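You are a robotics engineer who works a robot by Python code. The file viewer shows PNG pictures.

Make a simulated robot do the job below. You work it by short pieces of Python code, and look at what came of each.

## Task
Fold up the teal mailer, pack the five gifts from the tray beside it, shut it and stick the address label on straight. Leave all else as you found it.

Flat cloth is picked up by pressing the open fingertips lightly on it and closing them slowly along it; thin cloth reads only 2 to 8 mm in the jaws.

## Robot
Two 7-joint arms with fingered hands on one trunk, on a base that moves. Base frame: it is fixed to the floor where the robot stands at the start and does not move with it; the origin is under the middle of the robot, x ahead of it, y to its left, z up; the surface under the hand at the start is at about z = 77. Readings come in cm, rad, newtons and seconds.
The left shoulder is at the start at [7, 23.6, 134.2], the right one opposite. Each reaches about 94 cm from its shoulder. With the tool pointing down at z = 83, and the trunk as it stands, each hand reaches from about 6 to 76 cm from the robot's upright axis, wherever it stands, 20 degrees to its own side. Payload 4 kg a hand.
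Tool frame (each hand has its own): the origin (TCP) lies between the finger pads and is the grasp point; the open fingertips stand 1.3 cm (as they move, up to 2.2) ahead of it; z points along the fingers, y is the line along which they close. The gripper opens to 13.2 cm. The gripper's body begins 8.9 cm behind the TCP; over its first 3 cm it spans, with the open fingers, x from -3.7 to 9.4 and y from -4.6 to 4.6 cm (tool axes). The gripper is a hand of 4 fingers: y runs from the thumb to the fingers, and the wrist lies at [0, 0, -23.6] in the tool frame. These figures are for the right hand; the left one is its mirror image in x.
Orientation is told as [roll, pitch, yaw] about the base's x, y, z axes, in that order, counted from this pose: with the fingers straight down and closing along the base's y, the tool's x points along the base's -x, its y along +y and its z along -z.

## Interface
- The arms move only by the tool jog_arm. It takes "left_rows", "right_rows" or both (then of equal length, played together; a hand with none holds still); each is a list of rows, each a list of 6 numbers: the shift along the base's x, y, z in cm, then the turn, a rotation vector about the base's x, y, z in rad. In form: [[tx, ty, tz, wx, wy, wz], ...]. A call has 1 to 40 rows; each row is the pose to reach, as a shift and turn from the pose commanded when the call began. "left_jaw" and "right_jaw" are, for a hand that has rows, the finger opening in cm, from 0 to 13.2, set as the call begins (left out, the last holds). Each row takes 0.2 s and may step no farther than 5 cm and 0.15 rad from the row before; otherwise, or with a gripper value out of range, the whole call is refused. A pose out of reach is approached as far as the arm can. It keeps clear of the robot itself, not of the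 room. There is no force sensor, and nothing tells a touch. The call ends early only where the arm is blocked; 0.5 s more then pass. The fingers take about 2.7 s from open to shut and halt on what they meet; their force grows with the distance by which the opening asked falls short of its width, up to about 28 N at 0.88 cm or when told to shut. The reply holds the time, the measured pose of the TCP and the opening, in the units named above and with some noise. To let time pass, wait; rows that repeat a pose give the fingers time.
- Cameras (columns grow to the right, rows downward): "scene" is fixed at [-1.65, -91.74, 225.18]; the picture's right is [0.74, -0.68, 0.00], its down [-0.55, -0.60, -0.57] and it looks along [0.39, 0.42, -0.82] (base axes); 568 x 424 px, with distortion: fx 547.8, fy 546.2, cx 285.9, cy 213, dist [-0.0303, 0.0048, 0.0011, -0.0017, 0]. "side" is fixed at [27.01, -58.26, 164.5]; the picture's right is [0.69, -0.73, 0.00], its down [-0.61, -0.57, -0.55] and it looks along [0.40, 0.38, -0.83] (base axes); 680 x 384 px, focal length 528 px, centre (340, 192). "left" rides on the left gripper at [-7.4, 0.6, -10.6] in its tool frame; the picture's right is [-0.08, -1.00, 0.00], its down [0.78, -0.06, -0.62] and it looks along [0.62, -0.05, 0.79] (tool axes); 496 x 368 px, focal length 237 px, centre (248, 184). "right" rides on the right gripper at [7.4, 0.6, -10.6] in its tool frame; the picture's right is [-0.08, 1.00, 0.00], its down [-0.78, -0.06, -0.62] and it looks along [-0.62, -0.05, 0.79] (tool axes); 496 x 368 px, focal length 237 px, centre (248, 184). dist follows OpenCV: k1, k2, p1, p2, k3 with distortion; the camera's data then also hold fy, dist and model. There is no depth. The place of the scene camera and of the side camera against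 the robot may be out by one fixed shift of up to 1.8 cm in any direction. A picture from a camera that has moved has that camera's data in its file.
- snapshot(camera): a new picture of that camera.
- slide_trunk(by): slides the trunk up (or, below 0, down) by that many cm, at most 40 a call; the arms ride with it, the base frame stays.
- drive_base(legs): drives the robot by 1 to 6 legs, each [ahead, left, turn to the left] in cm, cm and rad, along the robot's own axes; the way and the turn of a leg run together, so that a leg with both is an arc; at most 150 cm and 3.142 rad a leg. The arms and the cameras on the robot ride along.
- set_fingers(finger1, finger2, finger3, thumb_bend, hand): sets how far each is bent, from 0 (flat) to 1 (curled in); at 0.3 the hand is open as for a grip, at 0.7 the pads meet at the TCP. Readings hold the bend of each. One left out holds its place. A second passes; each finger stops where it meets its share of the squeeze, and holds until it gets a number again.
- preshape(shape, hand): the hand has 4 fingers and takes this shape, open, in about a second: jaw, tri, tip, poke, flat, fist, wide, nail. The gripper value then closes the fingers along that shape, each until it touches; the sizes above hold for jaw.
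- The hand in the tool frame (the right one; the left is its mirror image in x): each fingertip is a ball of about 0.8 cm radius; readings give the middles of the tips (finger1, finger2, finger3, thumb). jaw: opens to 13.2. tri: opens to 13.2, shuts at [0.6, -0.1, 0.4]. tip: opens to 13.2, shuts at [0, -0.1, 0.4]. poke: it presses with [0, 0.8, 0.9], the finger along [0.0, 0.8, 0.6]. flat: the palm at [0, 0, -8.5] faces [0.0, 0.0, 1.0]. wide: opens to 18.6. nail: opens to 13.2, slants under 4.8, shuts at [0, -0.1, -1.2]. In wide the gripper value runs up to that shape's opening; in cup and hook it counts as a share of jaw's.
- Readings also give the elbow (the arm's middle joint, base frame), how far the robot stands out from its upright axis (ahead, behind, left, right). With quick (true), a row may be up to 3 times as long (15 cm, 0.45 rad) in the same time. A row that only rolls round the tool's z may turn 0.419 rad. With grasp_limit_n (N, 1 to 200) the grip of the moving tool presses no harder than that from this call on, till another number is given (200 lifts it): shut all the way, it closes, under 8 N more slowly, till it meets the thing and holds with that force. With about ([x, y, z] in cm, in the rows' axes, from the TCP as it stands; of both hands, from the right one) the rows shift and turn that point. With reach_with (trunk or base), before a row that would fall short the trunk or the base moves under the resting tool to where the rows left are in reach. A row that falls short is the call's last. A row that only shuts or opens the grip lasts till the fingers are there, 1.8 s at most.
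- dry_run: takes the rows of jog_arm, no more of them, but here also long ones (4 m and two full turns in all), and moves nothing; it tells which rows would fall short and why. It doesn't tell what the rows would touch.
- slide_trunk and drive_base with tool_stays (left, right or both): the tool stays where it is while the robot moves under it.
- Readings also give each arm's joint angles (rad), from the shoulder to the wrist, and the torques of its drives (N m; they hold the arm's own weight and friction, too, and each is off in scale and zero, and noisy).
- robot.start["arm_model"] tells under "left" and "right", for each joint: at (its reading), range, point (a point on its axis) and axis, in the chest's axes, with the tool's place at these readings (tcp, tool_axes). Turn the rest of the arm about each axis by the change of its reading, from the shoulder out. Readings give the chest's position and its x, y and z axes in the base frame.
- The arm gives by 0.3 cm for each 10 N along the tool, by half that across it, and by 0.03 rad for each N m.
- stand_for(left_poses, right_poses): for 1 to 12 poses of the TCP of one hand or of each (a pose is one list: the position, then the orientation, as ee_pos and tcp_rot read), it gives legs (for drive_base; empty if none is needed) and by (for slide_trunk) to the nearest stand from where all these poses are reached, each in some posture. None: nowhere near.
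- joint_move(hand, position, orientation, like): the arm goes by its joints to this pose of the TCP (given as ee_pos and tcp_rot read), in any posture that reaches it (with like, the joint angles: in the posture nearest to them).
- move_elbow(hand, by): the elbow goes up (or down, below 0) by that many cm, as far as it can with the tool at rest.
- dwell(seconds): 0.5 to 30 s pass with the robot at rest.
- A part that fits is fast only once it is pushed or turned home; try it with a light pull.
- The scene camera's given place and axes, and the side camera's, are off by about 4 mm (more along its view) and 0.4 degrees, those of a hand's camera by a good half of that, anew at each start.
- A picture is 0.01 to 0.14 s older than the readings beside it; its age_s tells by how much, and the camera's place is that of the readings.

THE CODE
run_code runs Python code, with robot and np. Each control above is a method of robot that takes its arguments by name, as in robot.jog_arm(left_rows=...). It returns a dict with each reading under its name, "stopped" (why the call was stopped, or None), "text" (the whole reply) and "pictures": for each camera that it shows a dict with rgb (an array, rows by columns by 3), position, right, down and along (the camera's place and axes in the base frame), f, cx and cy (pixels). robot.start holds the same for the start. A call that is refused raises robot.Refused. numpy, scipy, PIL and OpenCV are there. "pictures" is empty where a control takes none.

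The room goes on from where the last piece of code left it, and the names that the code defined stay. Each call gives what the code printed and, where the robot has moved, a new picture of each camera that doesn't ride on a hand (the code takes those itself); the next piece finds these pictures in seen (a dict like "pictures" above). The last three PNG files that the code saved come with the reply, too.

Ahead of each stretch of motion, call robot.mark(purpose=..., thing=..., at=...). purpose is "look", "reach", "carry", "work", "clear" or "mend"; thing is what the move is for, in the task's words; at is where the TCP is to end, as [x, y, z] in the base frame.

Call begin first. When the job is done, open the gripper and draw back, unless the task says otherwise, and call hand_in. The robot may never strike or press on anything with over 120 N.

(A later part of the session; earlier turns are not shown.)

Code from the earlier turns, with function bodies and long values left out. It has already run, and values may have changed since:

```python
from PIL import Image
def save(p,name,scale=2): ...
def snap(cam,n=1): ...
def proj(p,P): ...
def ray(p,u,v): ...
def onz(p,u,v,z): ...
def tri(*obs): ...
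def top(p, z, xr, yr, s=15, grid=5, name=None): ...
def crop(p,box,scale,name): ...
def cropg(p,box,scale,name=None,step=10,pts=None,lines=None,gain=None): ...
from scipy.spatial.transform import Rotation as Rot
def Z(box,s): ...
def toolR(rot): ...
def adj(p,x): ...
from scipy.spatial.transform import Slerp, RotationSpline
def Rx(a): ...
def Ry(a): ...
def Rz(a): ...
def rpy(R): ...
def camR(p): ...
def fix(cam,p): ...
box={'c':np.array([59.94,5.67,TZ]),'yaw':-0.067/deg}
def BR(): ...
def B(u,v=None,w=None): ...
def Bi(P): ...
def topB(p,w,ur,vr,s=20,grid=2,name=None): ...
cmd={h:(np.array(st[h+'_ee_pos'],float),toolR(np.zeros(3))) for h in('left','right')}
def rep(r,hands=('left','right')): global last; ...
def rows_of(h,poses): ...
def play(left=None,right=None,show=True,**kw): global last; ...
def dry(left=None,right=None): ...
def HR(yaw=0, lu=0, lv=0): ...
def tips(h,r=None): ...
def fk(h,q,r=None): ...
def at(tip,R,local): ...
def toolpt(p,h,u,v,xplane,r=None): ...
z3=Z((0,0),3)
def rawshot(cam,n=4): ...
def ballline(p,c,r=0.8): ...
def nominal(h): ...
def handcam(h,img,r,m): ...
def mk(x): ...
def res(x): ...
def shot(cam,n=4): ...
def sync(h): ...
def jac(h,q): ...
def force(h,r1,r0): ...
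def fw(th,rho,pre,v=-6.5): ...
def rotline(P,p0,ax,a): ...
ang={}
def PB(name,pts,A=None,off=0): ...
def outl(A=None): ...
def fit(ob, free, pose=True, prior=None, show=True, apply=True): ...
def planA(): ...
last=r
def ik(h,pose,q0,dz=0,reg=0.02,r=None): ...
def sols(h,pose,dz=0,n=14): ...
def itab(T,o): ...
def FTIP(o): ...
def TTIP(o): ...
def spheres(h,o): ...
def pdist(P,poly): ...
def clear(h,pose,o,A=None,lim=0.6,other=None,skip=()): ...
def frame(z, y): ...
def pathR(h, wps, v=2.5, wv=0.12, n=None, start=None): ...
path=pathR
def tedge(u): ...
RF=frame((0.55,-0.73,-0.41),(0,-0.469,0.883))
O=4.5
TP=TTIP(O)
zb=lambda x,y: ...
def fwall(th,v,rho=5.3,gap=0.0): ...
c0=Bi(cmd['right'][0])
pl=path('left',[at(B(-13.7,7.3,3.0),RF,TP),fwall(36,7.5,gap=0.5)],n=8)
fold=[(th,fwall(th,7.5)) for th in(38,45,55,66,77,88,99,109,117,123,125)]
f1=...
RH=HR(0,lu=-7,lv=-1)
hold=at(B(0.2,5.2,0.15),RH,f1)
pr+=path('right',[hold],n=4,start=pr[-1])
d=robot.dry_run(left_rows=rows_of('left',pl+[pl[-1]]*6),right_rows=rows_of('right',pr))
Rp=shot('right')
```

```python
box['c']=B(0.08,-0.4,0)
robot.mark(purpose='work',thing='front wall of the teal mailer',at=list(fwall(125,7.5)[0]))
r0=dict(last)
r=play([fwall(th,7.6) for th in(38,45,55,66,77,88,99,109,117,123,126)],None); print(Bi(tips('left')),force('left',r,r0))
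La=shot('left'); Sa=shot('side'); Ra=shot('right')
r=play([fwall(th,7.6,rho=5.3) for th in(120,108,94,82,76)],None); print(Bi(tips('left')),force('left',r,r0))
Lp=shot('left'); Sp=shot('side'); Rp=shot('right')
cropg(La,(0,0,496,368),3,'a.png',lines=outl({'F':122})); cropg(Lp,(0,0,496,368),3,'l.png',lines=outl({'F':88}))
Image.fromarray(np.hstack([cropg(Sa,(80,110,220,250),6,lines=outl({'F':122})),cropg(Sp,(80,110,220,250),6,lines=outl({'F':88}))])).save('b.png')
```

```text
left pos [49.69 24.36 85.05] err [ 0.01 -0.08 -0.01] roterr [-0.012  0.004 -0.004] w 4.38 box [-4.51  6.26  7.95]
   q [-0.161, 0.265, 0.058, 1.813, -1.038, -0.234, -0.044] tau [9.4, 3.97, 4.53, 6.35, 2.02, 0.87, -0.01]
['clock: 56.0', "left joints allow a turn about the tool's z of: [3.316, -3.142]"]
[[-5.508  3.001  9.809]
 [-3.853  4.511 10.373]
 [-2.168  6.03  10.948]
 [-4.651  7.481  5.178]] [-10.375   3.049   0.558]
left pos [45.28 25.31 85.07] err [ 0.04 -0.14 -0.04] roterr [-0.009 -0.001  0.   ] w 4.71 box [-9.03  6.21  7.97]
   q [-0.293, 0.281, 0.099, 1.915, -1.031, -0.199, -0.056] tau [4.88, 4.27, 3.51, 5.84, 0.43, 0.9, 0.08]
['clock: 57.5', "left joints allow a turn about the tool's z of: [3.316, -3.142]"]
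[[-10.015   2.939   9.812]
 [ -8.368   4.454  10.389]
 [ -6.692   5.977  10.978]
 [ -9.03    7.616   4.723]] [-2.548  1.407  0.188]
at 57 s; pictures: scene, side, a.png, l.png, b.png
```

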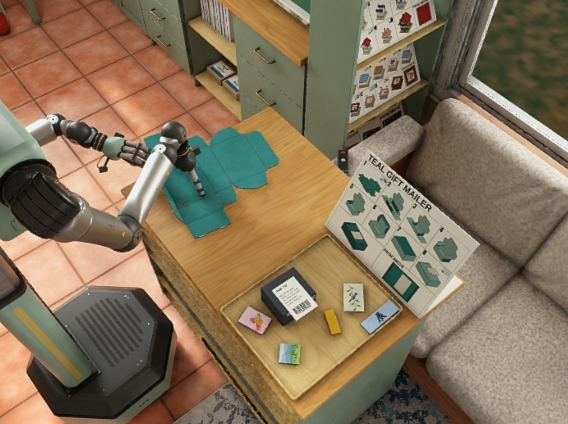

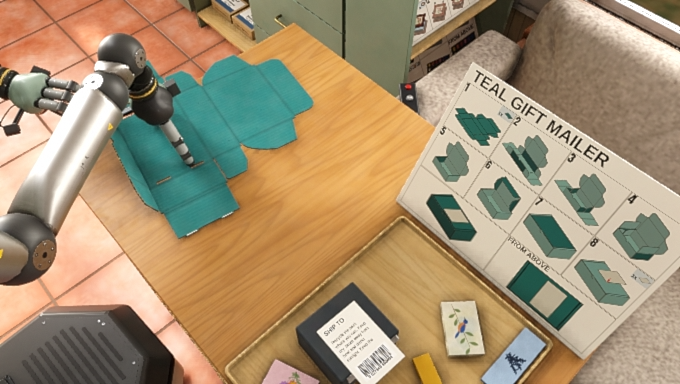

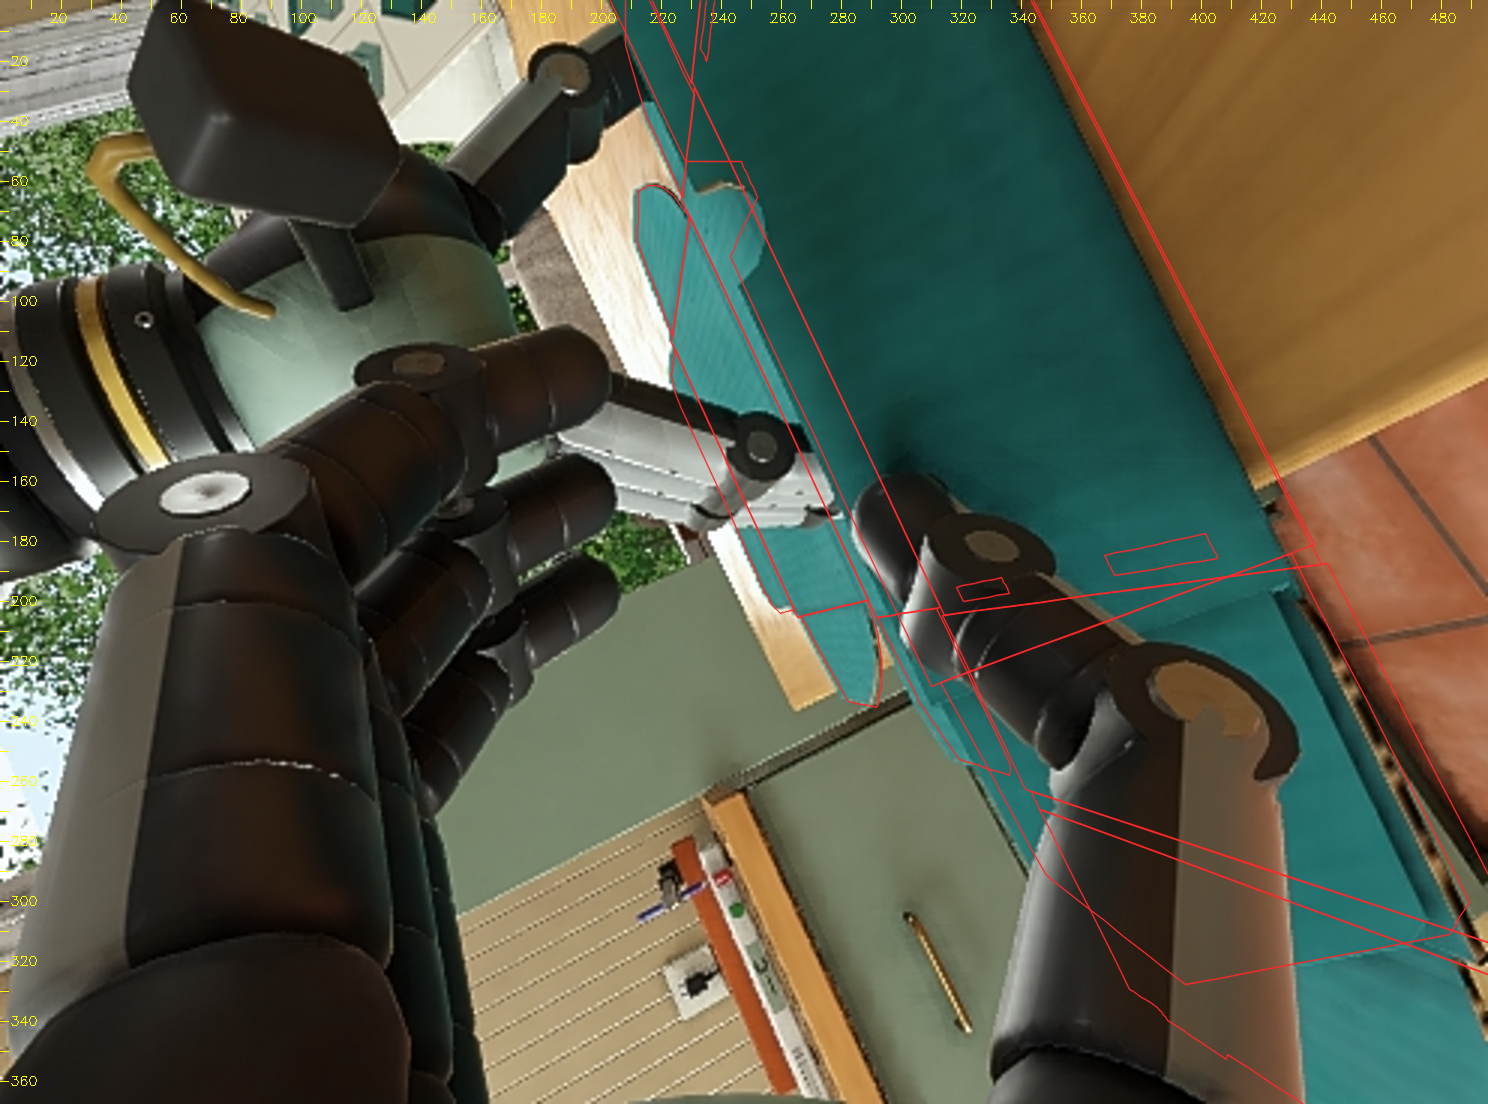

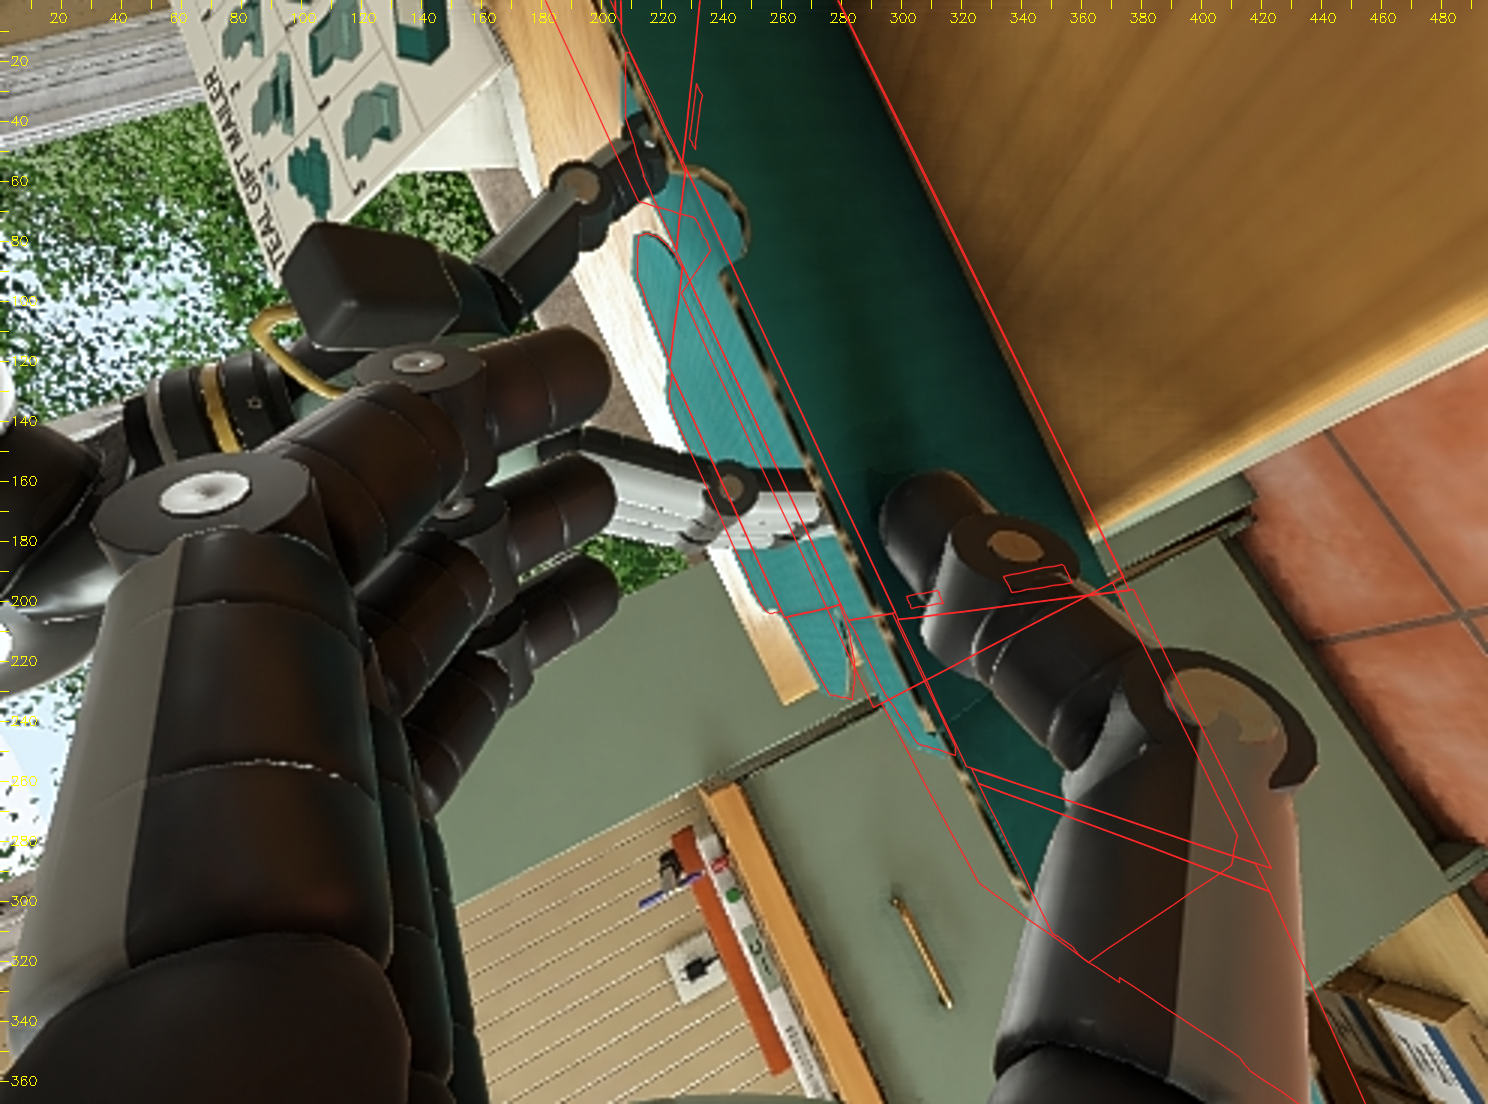

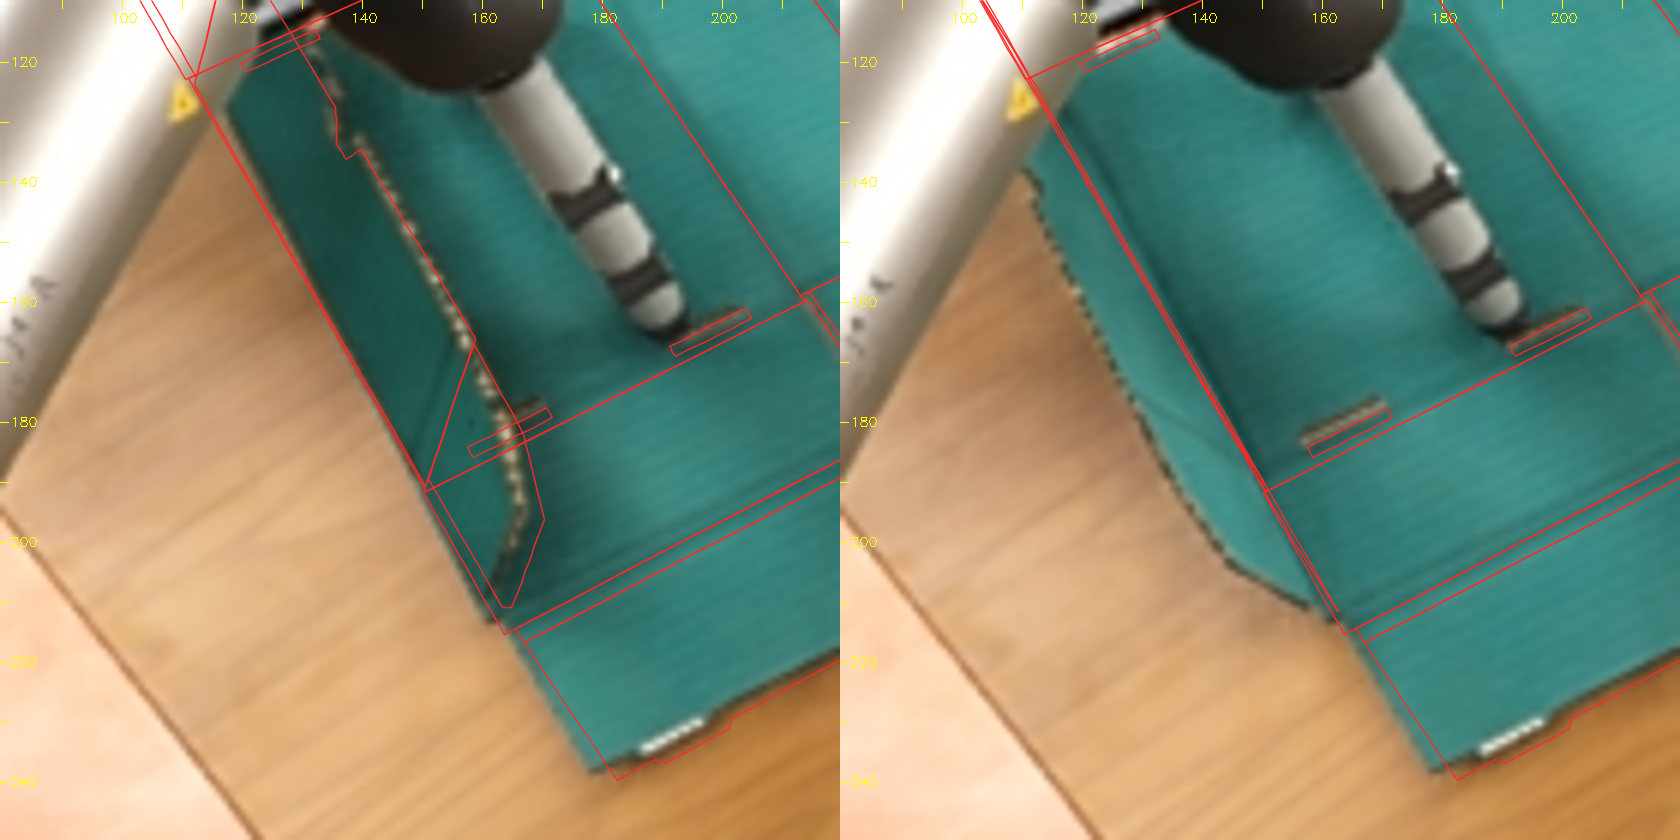

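```python
zz=Z((80,110),6); zb=lambda x,y: zz(x-840,y)
ang['F']=120
fit([(Sa,zz(510,440),'F',[(-13.5,-10),(-13.5,10)]),(Sa,zz(410,232),'F',[(-13.5,-10),(-13.5,10)]),(La,z3(741,285),'F',(-13.5,1.1)),(La,z3(697,193),'F',(-13.5,-1.1)),(Sa,zz(735,313),'floor',(5.1,-10.17)),(La,z3(1287,588),'F',(-7.2,10.5))],['F'])
ang['F']=75
fit([(Sp,zb(1075,290),'F',[(-13.5,-10),(-13.5,10)]),(Sp,zb(1130,400),'F',[(-13.5,-10),(-13.5,10)]),(Lp,z3(724,275),'F',(-13.5,1.1)),(Lp,z3(673,169),'F',(-13.5,-1.1)),(Lp,z3(935,730),'F',(-13.5,10.5)),(Sp,zb(1302,442),'floor',(-5.1,-10.17)),(Sp,zb(1384,401),'floor',(-2.25,-10.17)),(Sp,zb(1577,312),'floor',(5.1,-10.17))],['F'])
print(clear('left',(np.array(last['left_ee_pos']),toolR(last['left_tcp_rot'])),4.7),Bi(tips('left'))[3])
cropg(Lp,(0,0,496,368),3,'l.png',lines=outl()); cropg(Sp,(60,40,340,250),5,'b.png',lines=outl())
```

```text
c [52.898 17.645 77.1  ] yaw -14.9 {'F': np.float64(122.7)} res [-1.7  0.   0.1  0.   0.2 -0.   0.3 -1.6  0.5 -0.1 -0.3  1.3]
c [53.174 17.467 77.1  ] yaw -14.98 {'F': np.float64(68.9)} res [ 0.1  0.   0.3  0.  -0.6 -0.6  0.4 -0.6 -1.   2.   0.5 -0.1  0.2  0.6  1.7 -0.2]
{'thdist/F': 0.24, 'thtip/F': -0.05} [-9.711  6.942  4.723]
at 57 s; pictures: l.png, b.png
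```

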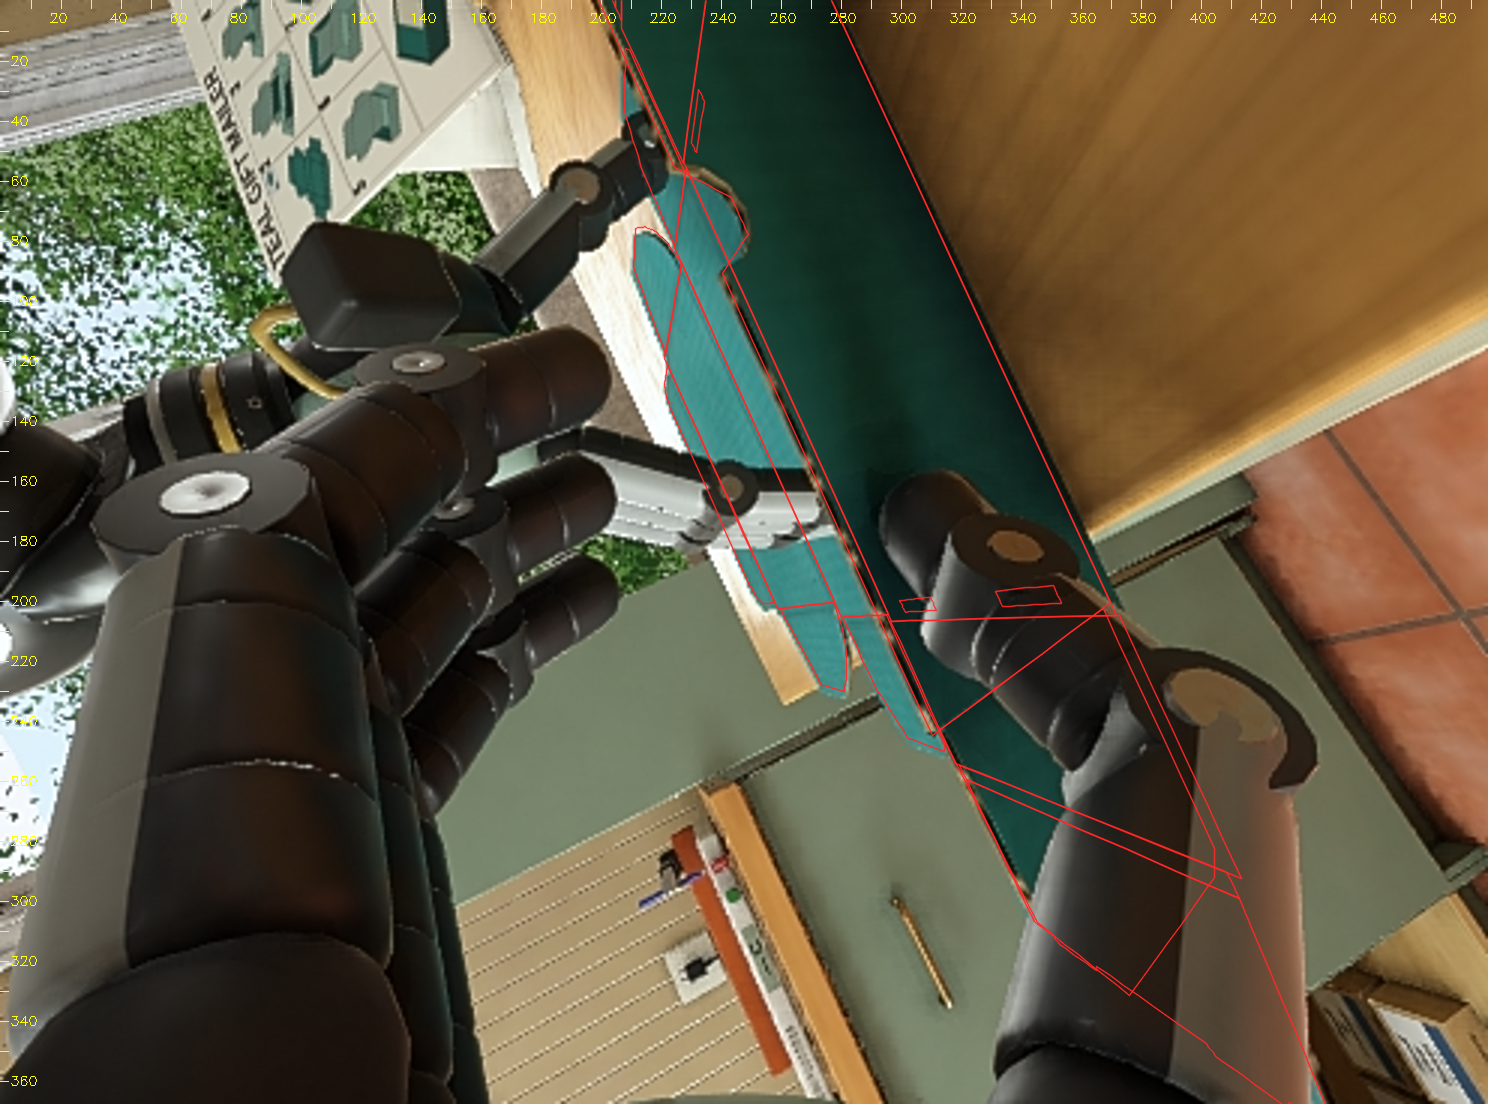

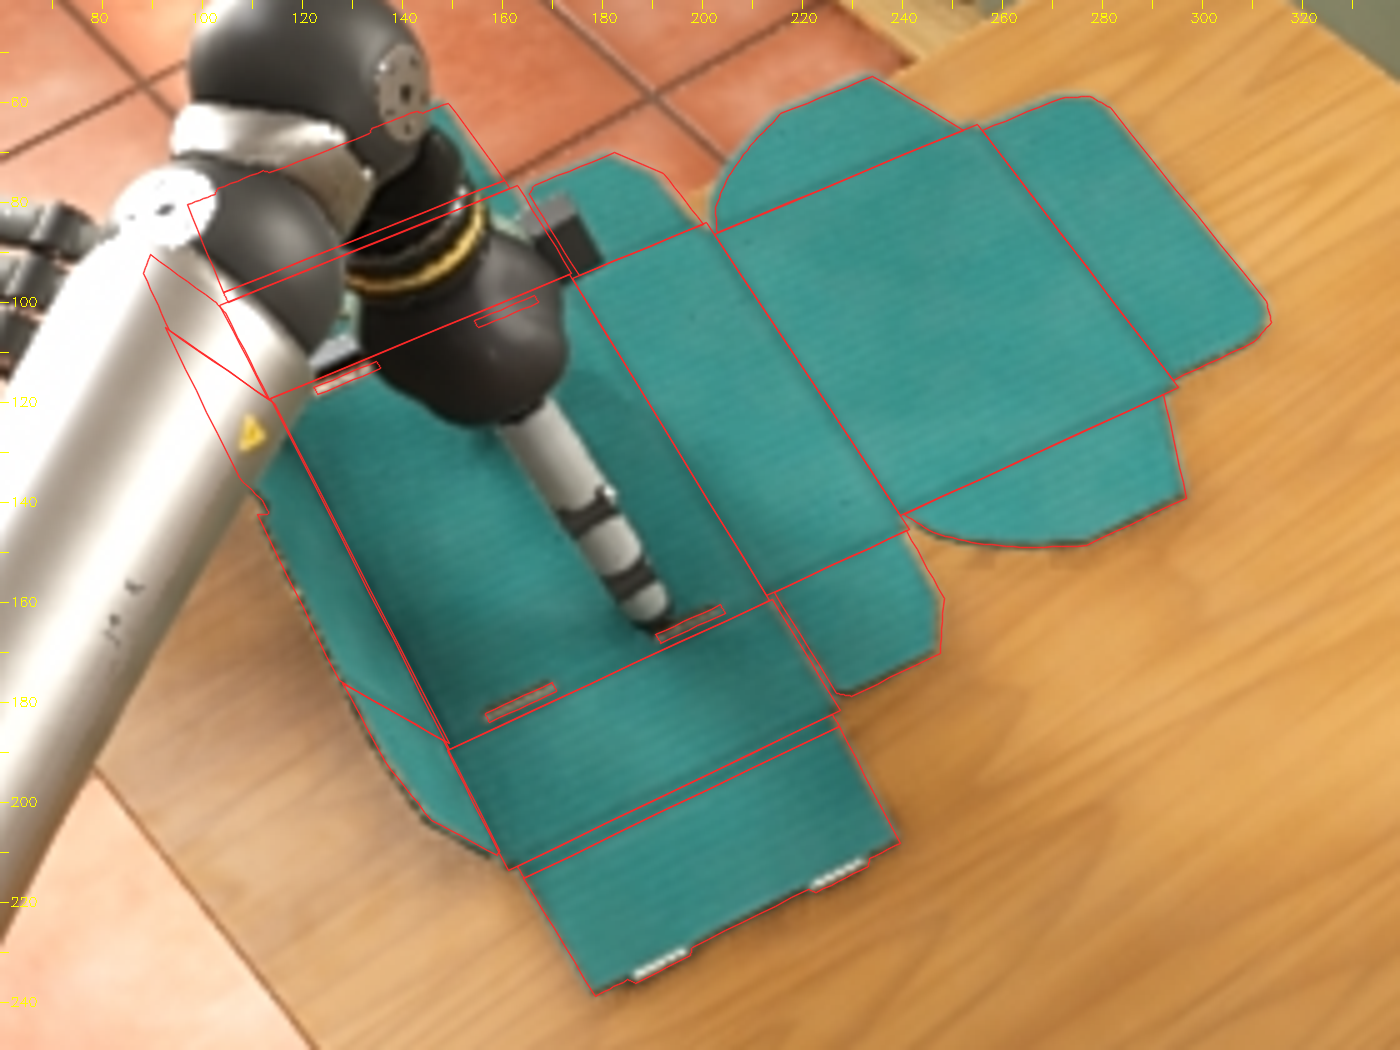

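```python
r1=dict(last)
robot.mark(purpose='clear',thing='front wall of the teal mailer',at=list(fwall(50,8)[0]))
r=play([fwall(th,7.6,rho=5.2) for th in(63,55,50)],None); print(Bi(tips('left')),force('left',r,r0))
Lp=shot('left'); Sp=shot('side')
cropg(Lp,(0,0,496,368),3,'l.png',lines=outl()); cropg(Sp,(80,110,220,250),6,'b.png',lines=outl())
```

```text
left pos [44.19 26.27 83.55] err [-0.08 -0.14 -0.01] roterr [-0.009 -0.001 -0.002] w 4.43 box [-10.95   6.18   6.45]
   q [-0.321, 0.279, 0.124, 1.883, -1.038, -0.164, -0.103] tau [4.42, 4.33, 3.49, 5.66, 0.36, 0.82, 0.11]
['clock: 58.6', "left joints allow a turn about the tool's z of: [3.142, -3.142]"]
[[-11.824   2.878   8.292]
 [-10.233   4.452   8.869]
 [ -8.613   6.034   9.458]
 [-11.055   7.478   3.459]] [-2.131  1.162  0.581]
at 59 s; pictures: scene, side, l.png, b.png
```

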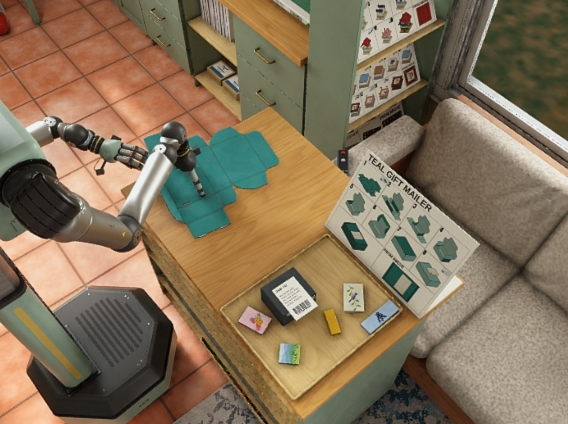

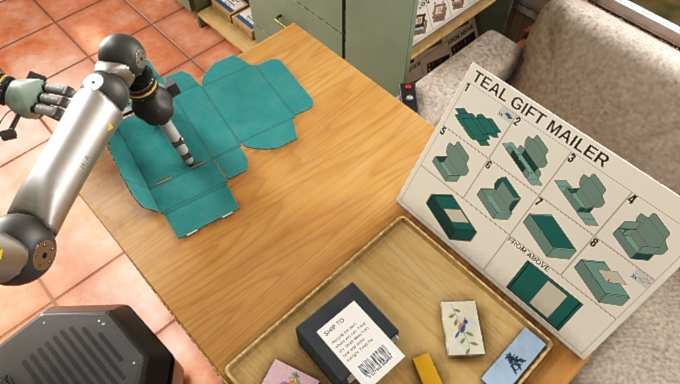

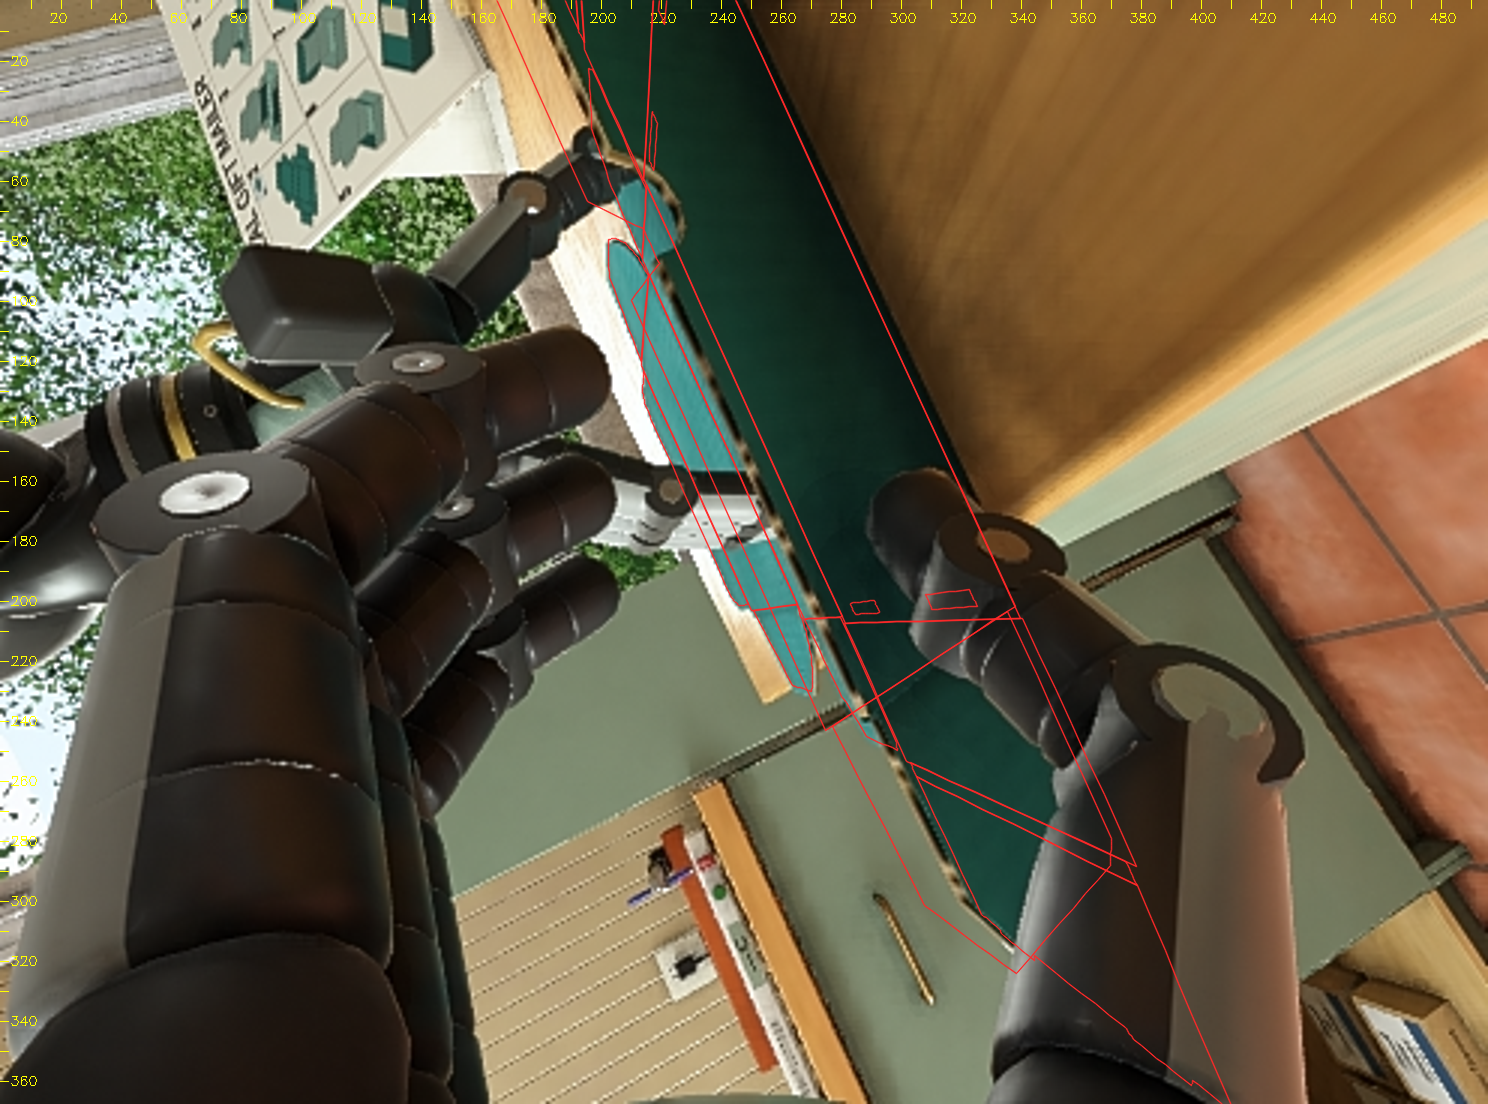

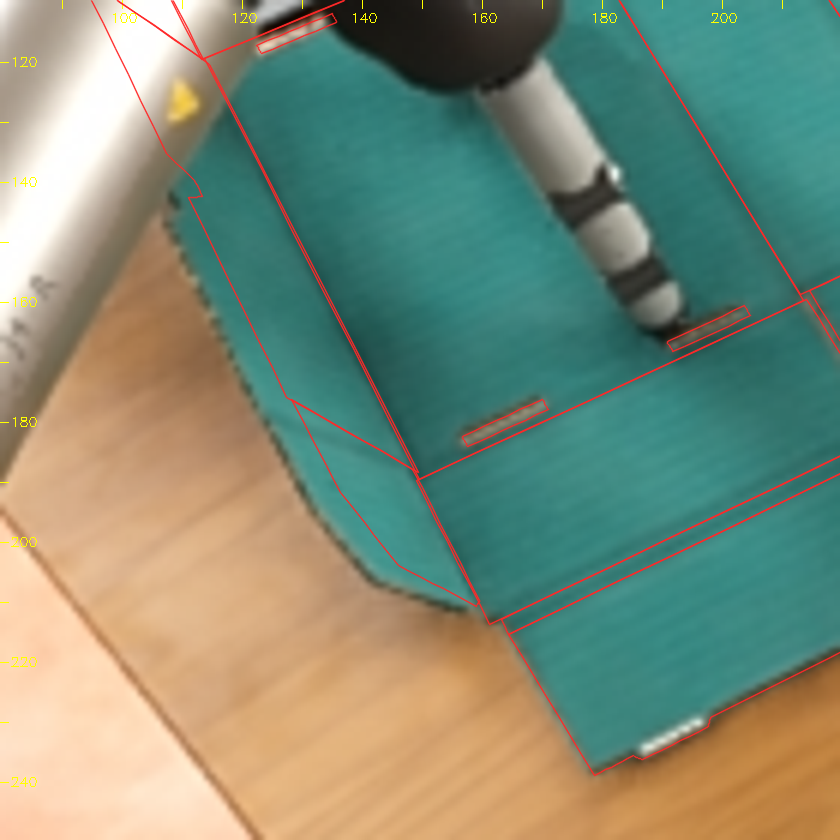

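```python
fit([(Sp,zz(215,320),'F',[(-13.5,-10),(-13.5,10)]),(Sp,zz(262,410),'F',[(-13.5,-10),(-13.5,10)]),(Lp,z3(658,258),'F',(-13.5,1.1)),(Lp,z3(604,151),'F',(-13.5,-1.1)),(Lp,z3(866,712),'F',(-13.5,10.5))],['F'],pose=False)
print(clear('left',(np.array(last['left_ee_pos']),toolR(last['left_tcp_rot'])),4.5,lim=1.5))
```

```text
c [53.174 17.467 77.1  ] yaw -14.98 {'F': np.float64(57.9)} res [1.  0.  1.6 0.  0.7 1.7 2.7 2.1 1.  4.7]
{'thdist/F': 1.0, 'thtip/F': 0.74}
at 59 s; pictures: none, as the robot has not moved
```

```python
print(Bi(tips('right')))
def slerp(Ra,Rb,t): return Slerp([0,1],Rot.from_matrix([Ra,Rb]))(np.clip(t,0,1)).as_matrix()
O=1.0; TP=TTIP(O)
RF2=frame((0.58,-0.42,-0.70),(0.45,-0.55,0.70))
def fwall(th,v=8.0,rho=5.3,gap=0.0):
    c=PB('F',[(-6.92-rho,v)],{'F':th},-(0.1+0.9+gap))[0]; return at(B(c),slerp(RF,RF2,(th-70)/90),TP)
RH=HR(0,lu=-6,lv=-1); hold=at(B(1.7,5.0,-0.15),RH,f1)
hold_act=(hold[0]+[0,0,1.0],RH)
fold=[(th,fwall(th)) for th in(52,58,68,80,92,104,116,128,140,151,160,167,172,175)]
for th,p in fold: print(th,np.round(Bi(p[0]+p[1]@TP),1),clear('left',p,O,{'F':th},other=('right',hold_act,13.2),lim=0.25),{k:v for k,v in clear('right',hold_act,13.2,{'F':th},skip=('floor','oR'),lim=1).items() if 'table' not in k})
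c0=cmd['right']; pr=path('right',[(c0[0]+[0.1,0,1.3],c0[1]),(hold[0]+[0,0,1.6],RH),hold],n=7)
pl=path('left',[fwall(52)],n=7)
d=robot.dry_run(left_rows=rows_of('left',pl+[p for _,p in fold]),right_rows=rows_of('right',pr+[pr[-1]]*len(fold))); print(d['text'][:300])
```

```text
[[-0.333  5.443  0.782]
 [ 1.973  5.45   0.963]
 [ 4.253  5.614  1.235]
 [ 2.526 -9.584  1.   ]]
52 [-11.    8.    3.7] {'f2tip/F': -0.03, 'thtip/F': 0.03} {'f3dist/Bk': 0.92, 'f3tip/Bk': 0.47}
58 [-10.6   8.    4.1] {'f2tip/F': -0.09, 'thtip/F': 0.03} {'f3dist/Bk': 0.92, 'f3tip/Bk': 0.47}
68 [-9.8  8.   4.7] {'f2tip/F': -0.07, 'thtip/F': 0.03} {'f3dist/Bk': 0.92, 'f3tip/Bk': 0.47}
80 [-8.8  8.   5.2] {'f2tip/F': 0.05, 'thtip/F': 0.03} {'f3dist/Bk': 0.92, 'f3tip/Bk': 0.47}
92 [-7.7  8.   5.5] {'f2tip/F': 0.23, 'thtip/F': 0.03} {'f3dist/Bk': 0.92, 'f3tip/Bk': 0.47}
104 [-6.6  8.   5.5] {'thtip/F': 0.03} {'f3dist/Bk': 0.92, 'f3tip/Bk': 0.47}
116 [-5.5  8.   5.3] {'thtip/F': 0.03} {'f3dist/Bk': 0.92, 'f3tip/Bk': 0.47}
128 [-4.4  8.   4.9] {'thtip/F': 0.03} {'f3dist/Bk': 0.92, 'f3tip/Bk': 0.47}
140 [-3.5  8.   4.3] {'thtip/F': 0.03} {'f3dist/Bk': 0.92, 'f3tip/Bk': 0.47}
151 [-2.8  8.   3.6] {'thtip/F': 0.03, 'f2tip/other f1mid': 2.07} {'f3dist/Bk': 0.92, 'f3tip/Bk': 0.47}
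160 [-2.3  8.   2.9] {'thdist/F': 0.25, 'thtip/F': 0.03, 'f2tip/other f1mid': 1.54} {'f3dist/Bk': 0.92, 'f3tip/Bk': 0.47}
167 [-2.   8.   2.3] {'thdist/F': 0.21, 'thtip/F': 0.03, 'f2tip/other f1mid': 1.24} {'f3dist/Bk': 0.92, 'f3tip/Bk': 0.47}
172 [-1.8  8.   1.8] {'thdist/F': 0.18, 'thtip/F': 0.03, 'f2tip/other f1mid': 1.08} {'f3dist/Bk': 0.92, 'f3tip/Bk': 0.47}
175 [-1.7  8.   1.6] {'thdist/F': 0.16, 'thtip/F': 0.03, 'f2tip/other f1dist': 0.98} {'f3dist/Bk': 0.92, 'f3tip/Bk': 0.47}
every row is in reach
left fingertips at the last pose, as now bent (base frame): [[53.0, 21.5, 81.5], [54.9, 22.7, 81.8], [56.8, 23.9, 82.1], [53.1, 26.7, 77.5]]
right fingertips at the last pose, as now bent (base frame): [[56.2, 22.0, 76.9], [58.3, 21.3, 77.0], [60.6, 20.7, 77.3], [54.5, 6.8, 77.
at 59 s; pictures: scene, side
```

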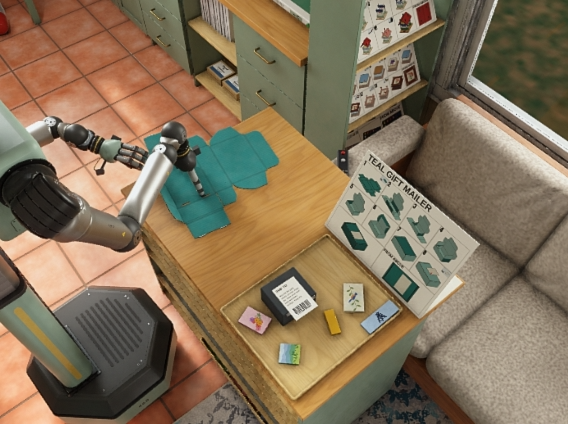

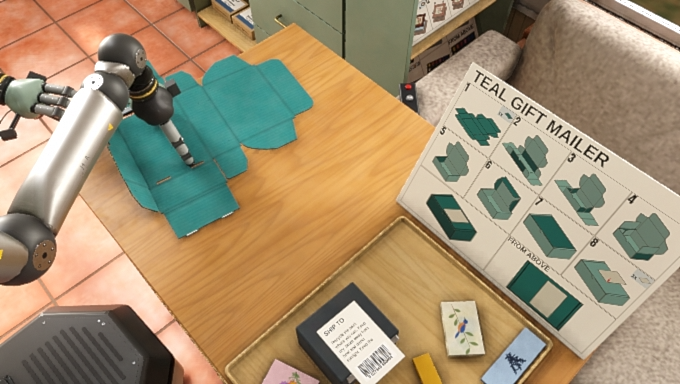

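```python
O=1.8; TP=TTIP(O)
robot.mark(purpose='work',thing='front wall of the teal mailer, creased flat',at=list(fwall(175)[0]))
pl=path('left',[fwall(52)],n=7)
r=play(pl,pr,left_jaw=O); r0=dict(r)
r=play([fwall(th) for th in(58,68,80,92,104,116,128,140,151,160,167,172,175)],None); print(Bi(tips('left')),force('left',r,r0))
La=shot('left'); Sa=shot('side'); Ra=shot('right')
cropg(La,(0,0,496,368),3,'a.png',lines=outl({'F':172})); cropg(Ra,(0,0,496,368),3,'r.png',lines=outl({'F':172})); cropg(Sa,(80,110,220,250),6,'b.png',lines=outl({'F':172}))
```

```text
left pos [44.47 27.48 82.56] err [ 0.05  0.05 -0.03] roterr [-0.01  -0.001 -0.002] w 1.72 box [-11.     7.42   5.46]
   q [-0.311, 0.295, 0.131, 1.84, -1.04, -0.133, -0.122] tau [4.73, 5.84, 3.75, 5.29, 0.14, 0.76, 0.18]
right pos [56.59 14.17 78.56] err [0.22 0.04 1.02] roterr [0.005 0.001 0.006] w 13.18 box [ 4.15 -2.3   1.46]
   q [0.377, -0.134, -0.464, 1.333, -0.005, -1.639, -0.831] tau [8.51, -5.02, 1.5, 0.74, 0.17, 0.12, -0.01]
['clock: 60.4', "left joints allow a turn about the tool's z of: [3.142, -3.142]", "right joints allow a turn about the tool's z of: [1.047, -4.712]"]
left pos [53.49 25.11 81.51] err [-0.45  0.46  1.22] roterr [-0.002 -0.013  0.006] w 1.63 box [-1.67  7.46  4.41]
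   q [0.04, 0.264, -0.072, 1.738, -1.059, -0.663, 0.216] tau [6.35, 0.65, 0.4, -0.75, 1.22, -0.63, 0.18]
['clock: 63.5', "left joints allow a turn about the tool's z of: [3.665, -2.094]"]
[[-2.134  4.649  4.964]
 [-0.618  6.315  5.246]
 [ 0.897  8.042  5.576]
 [-2.122  7.957  3.96 ]] [-19.942  13.492  22.324]
at 63 s; pictures: scene, side, a.png, r.png, b.png
```

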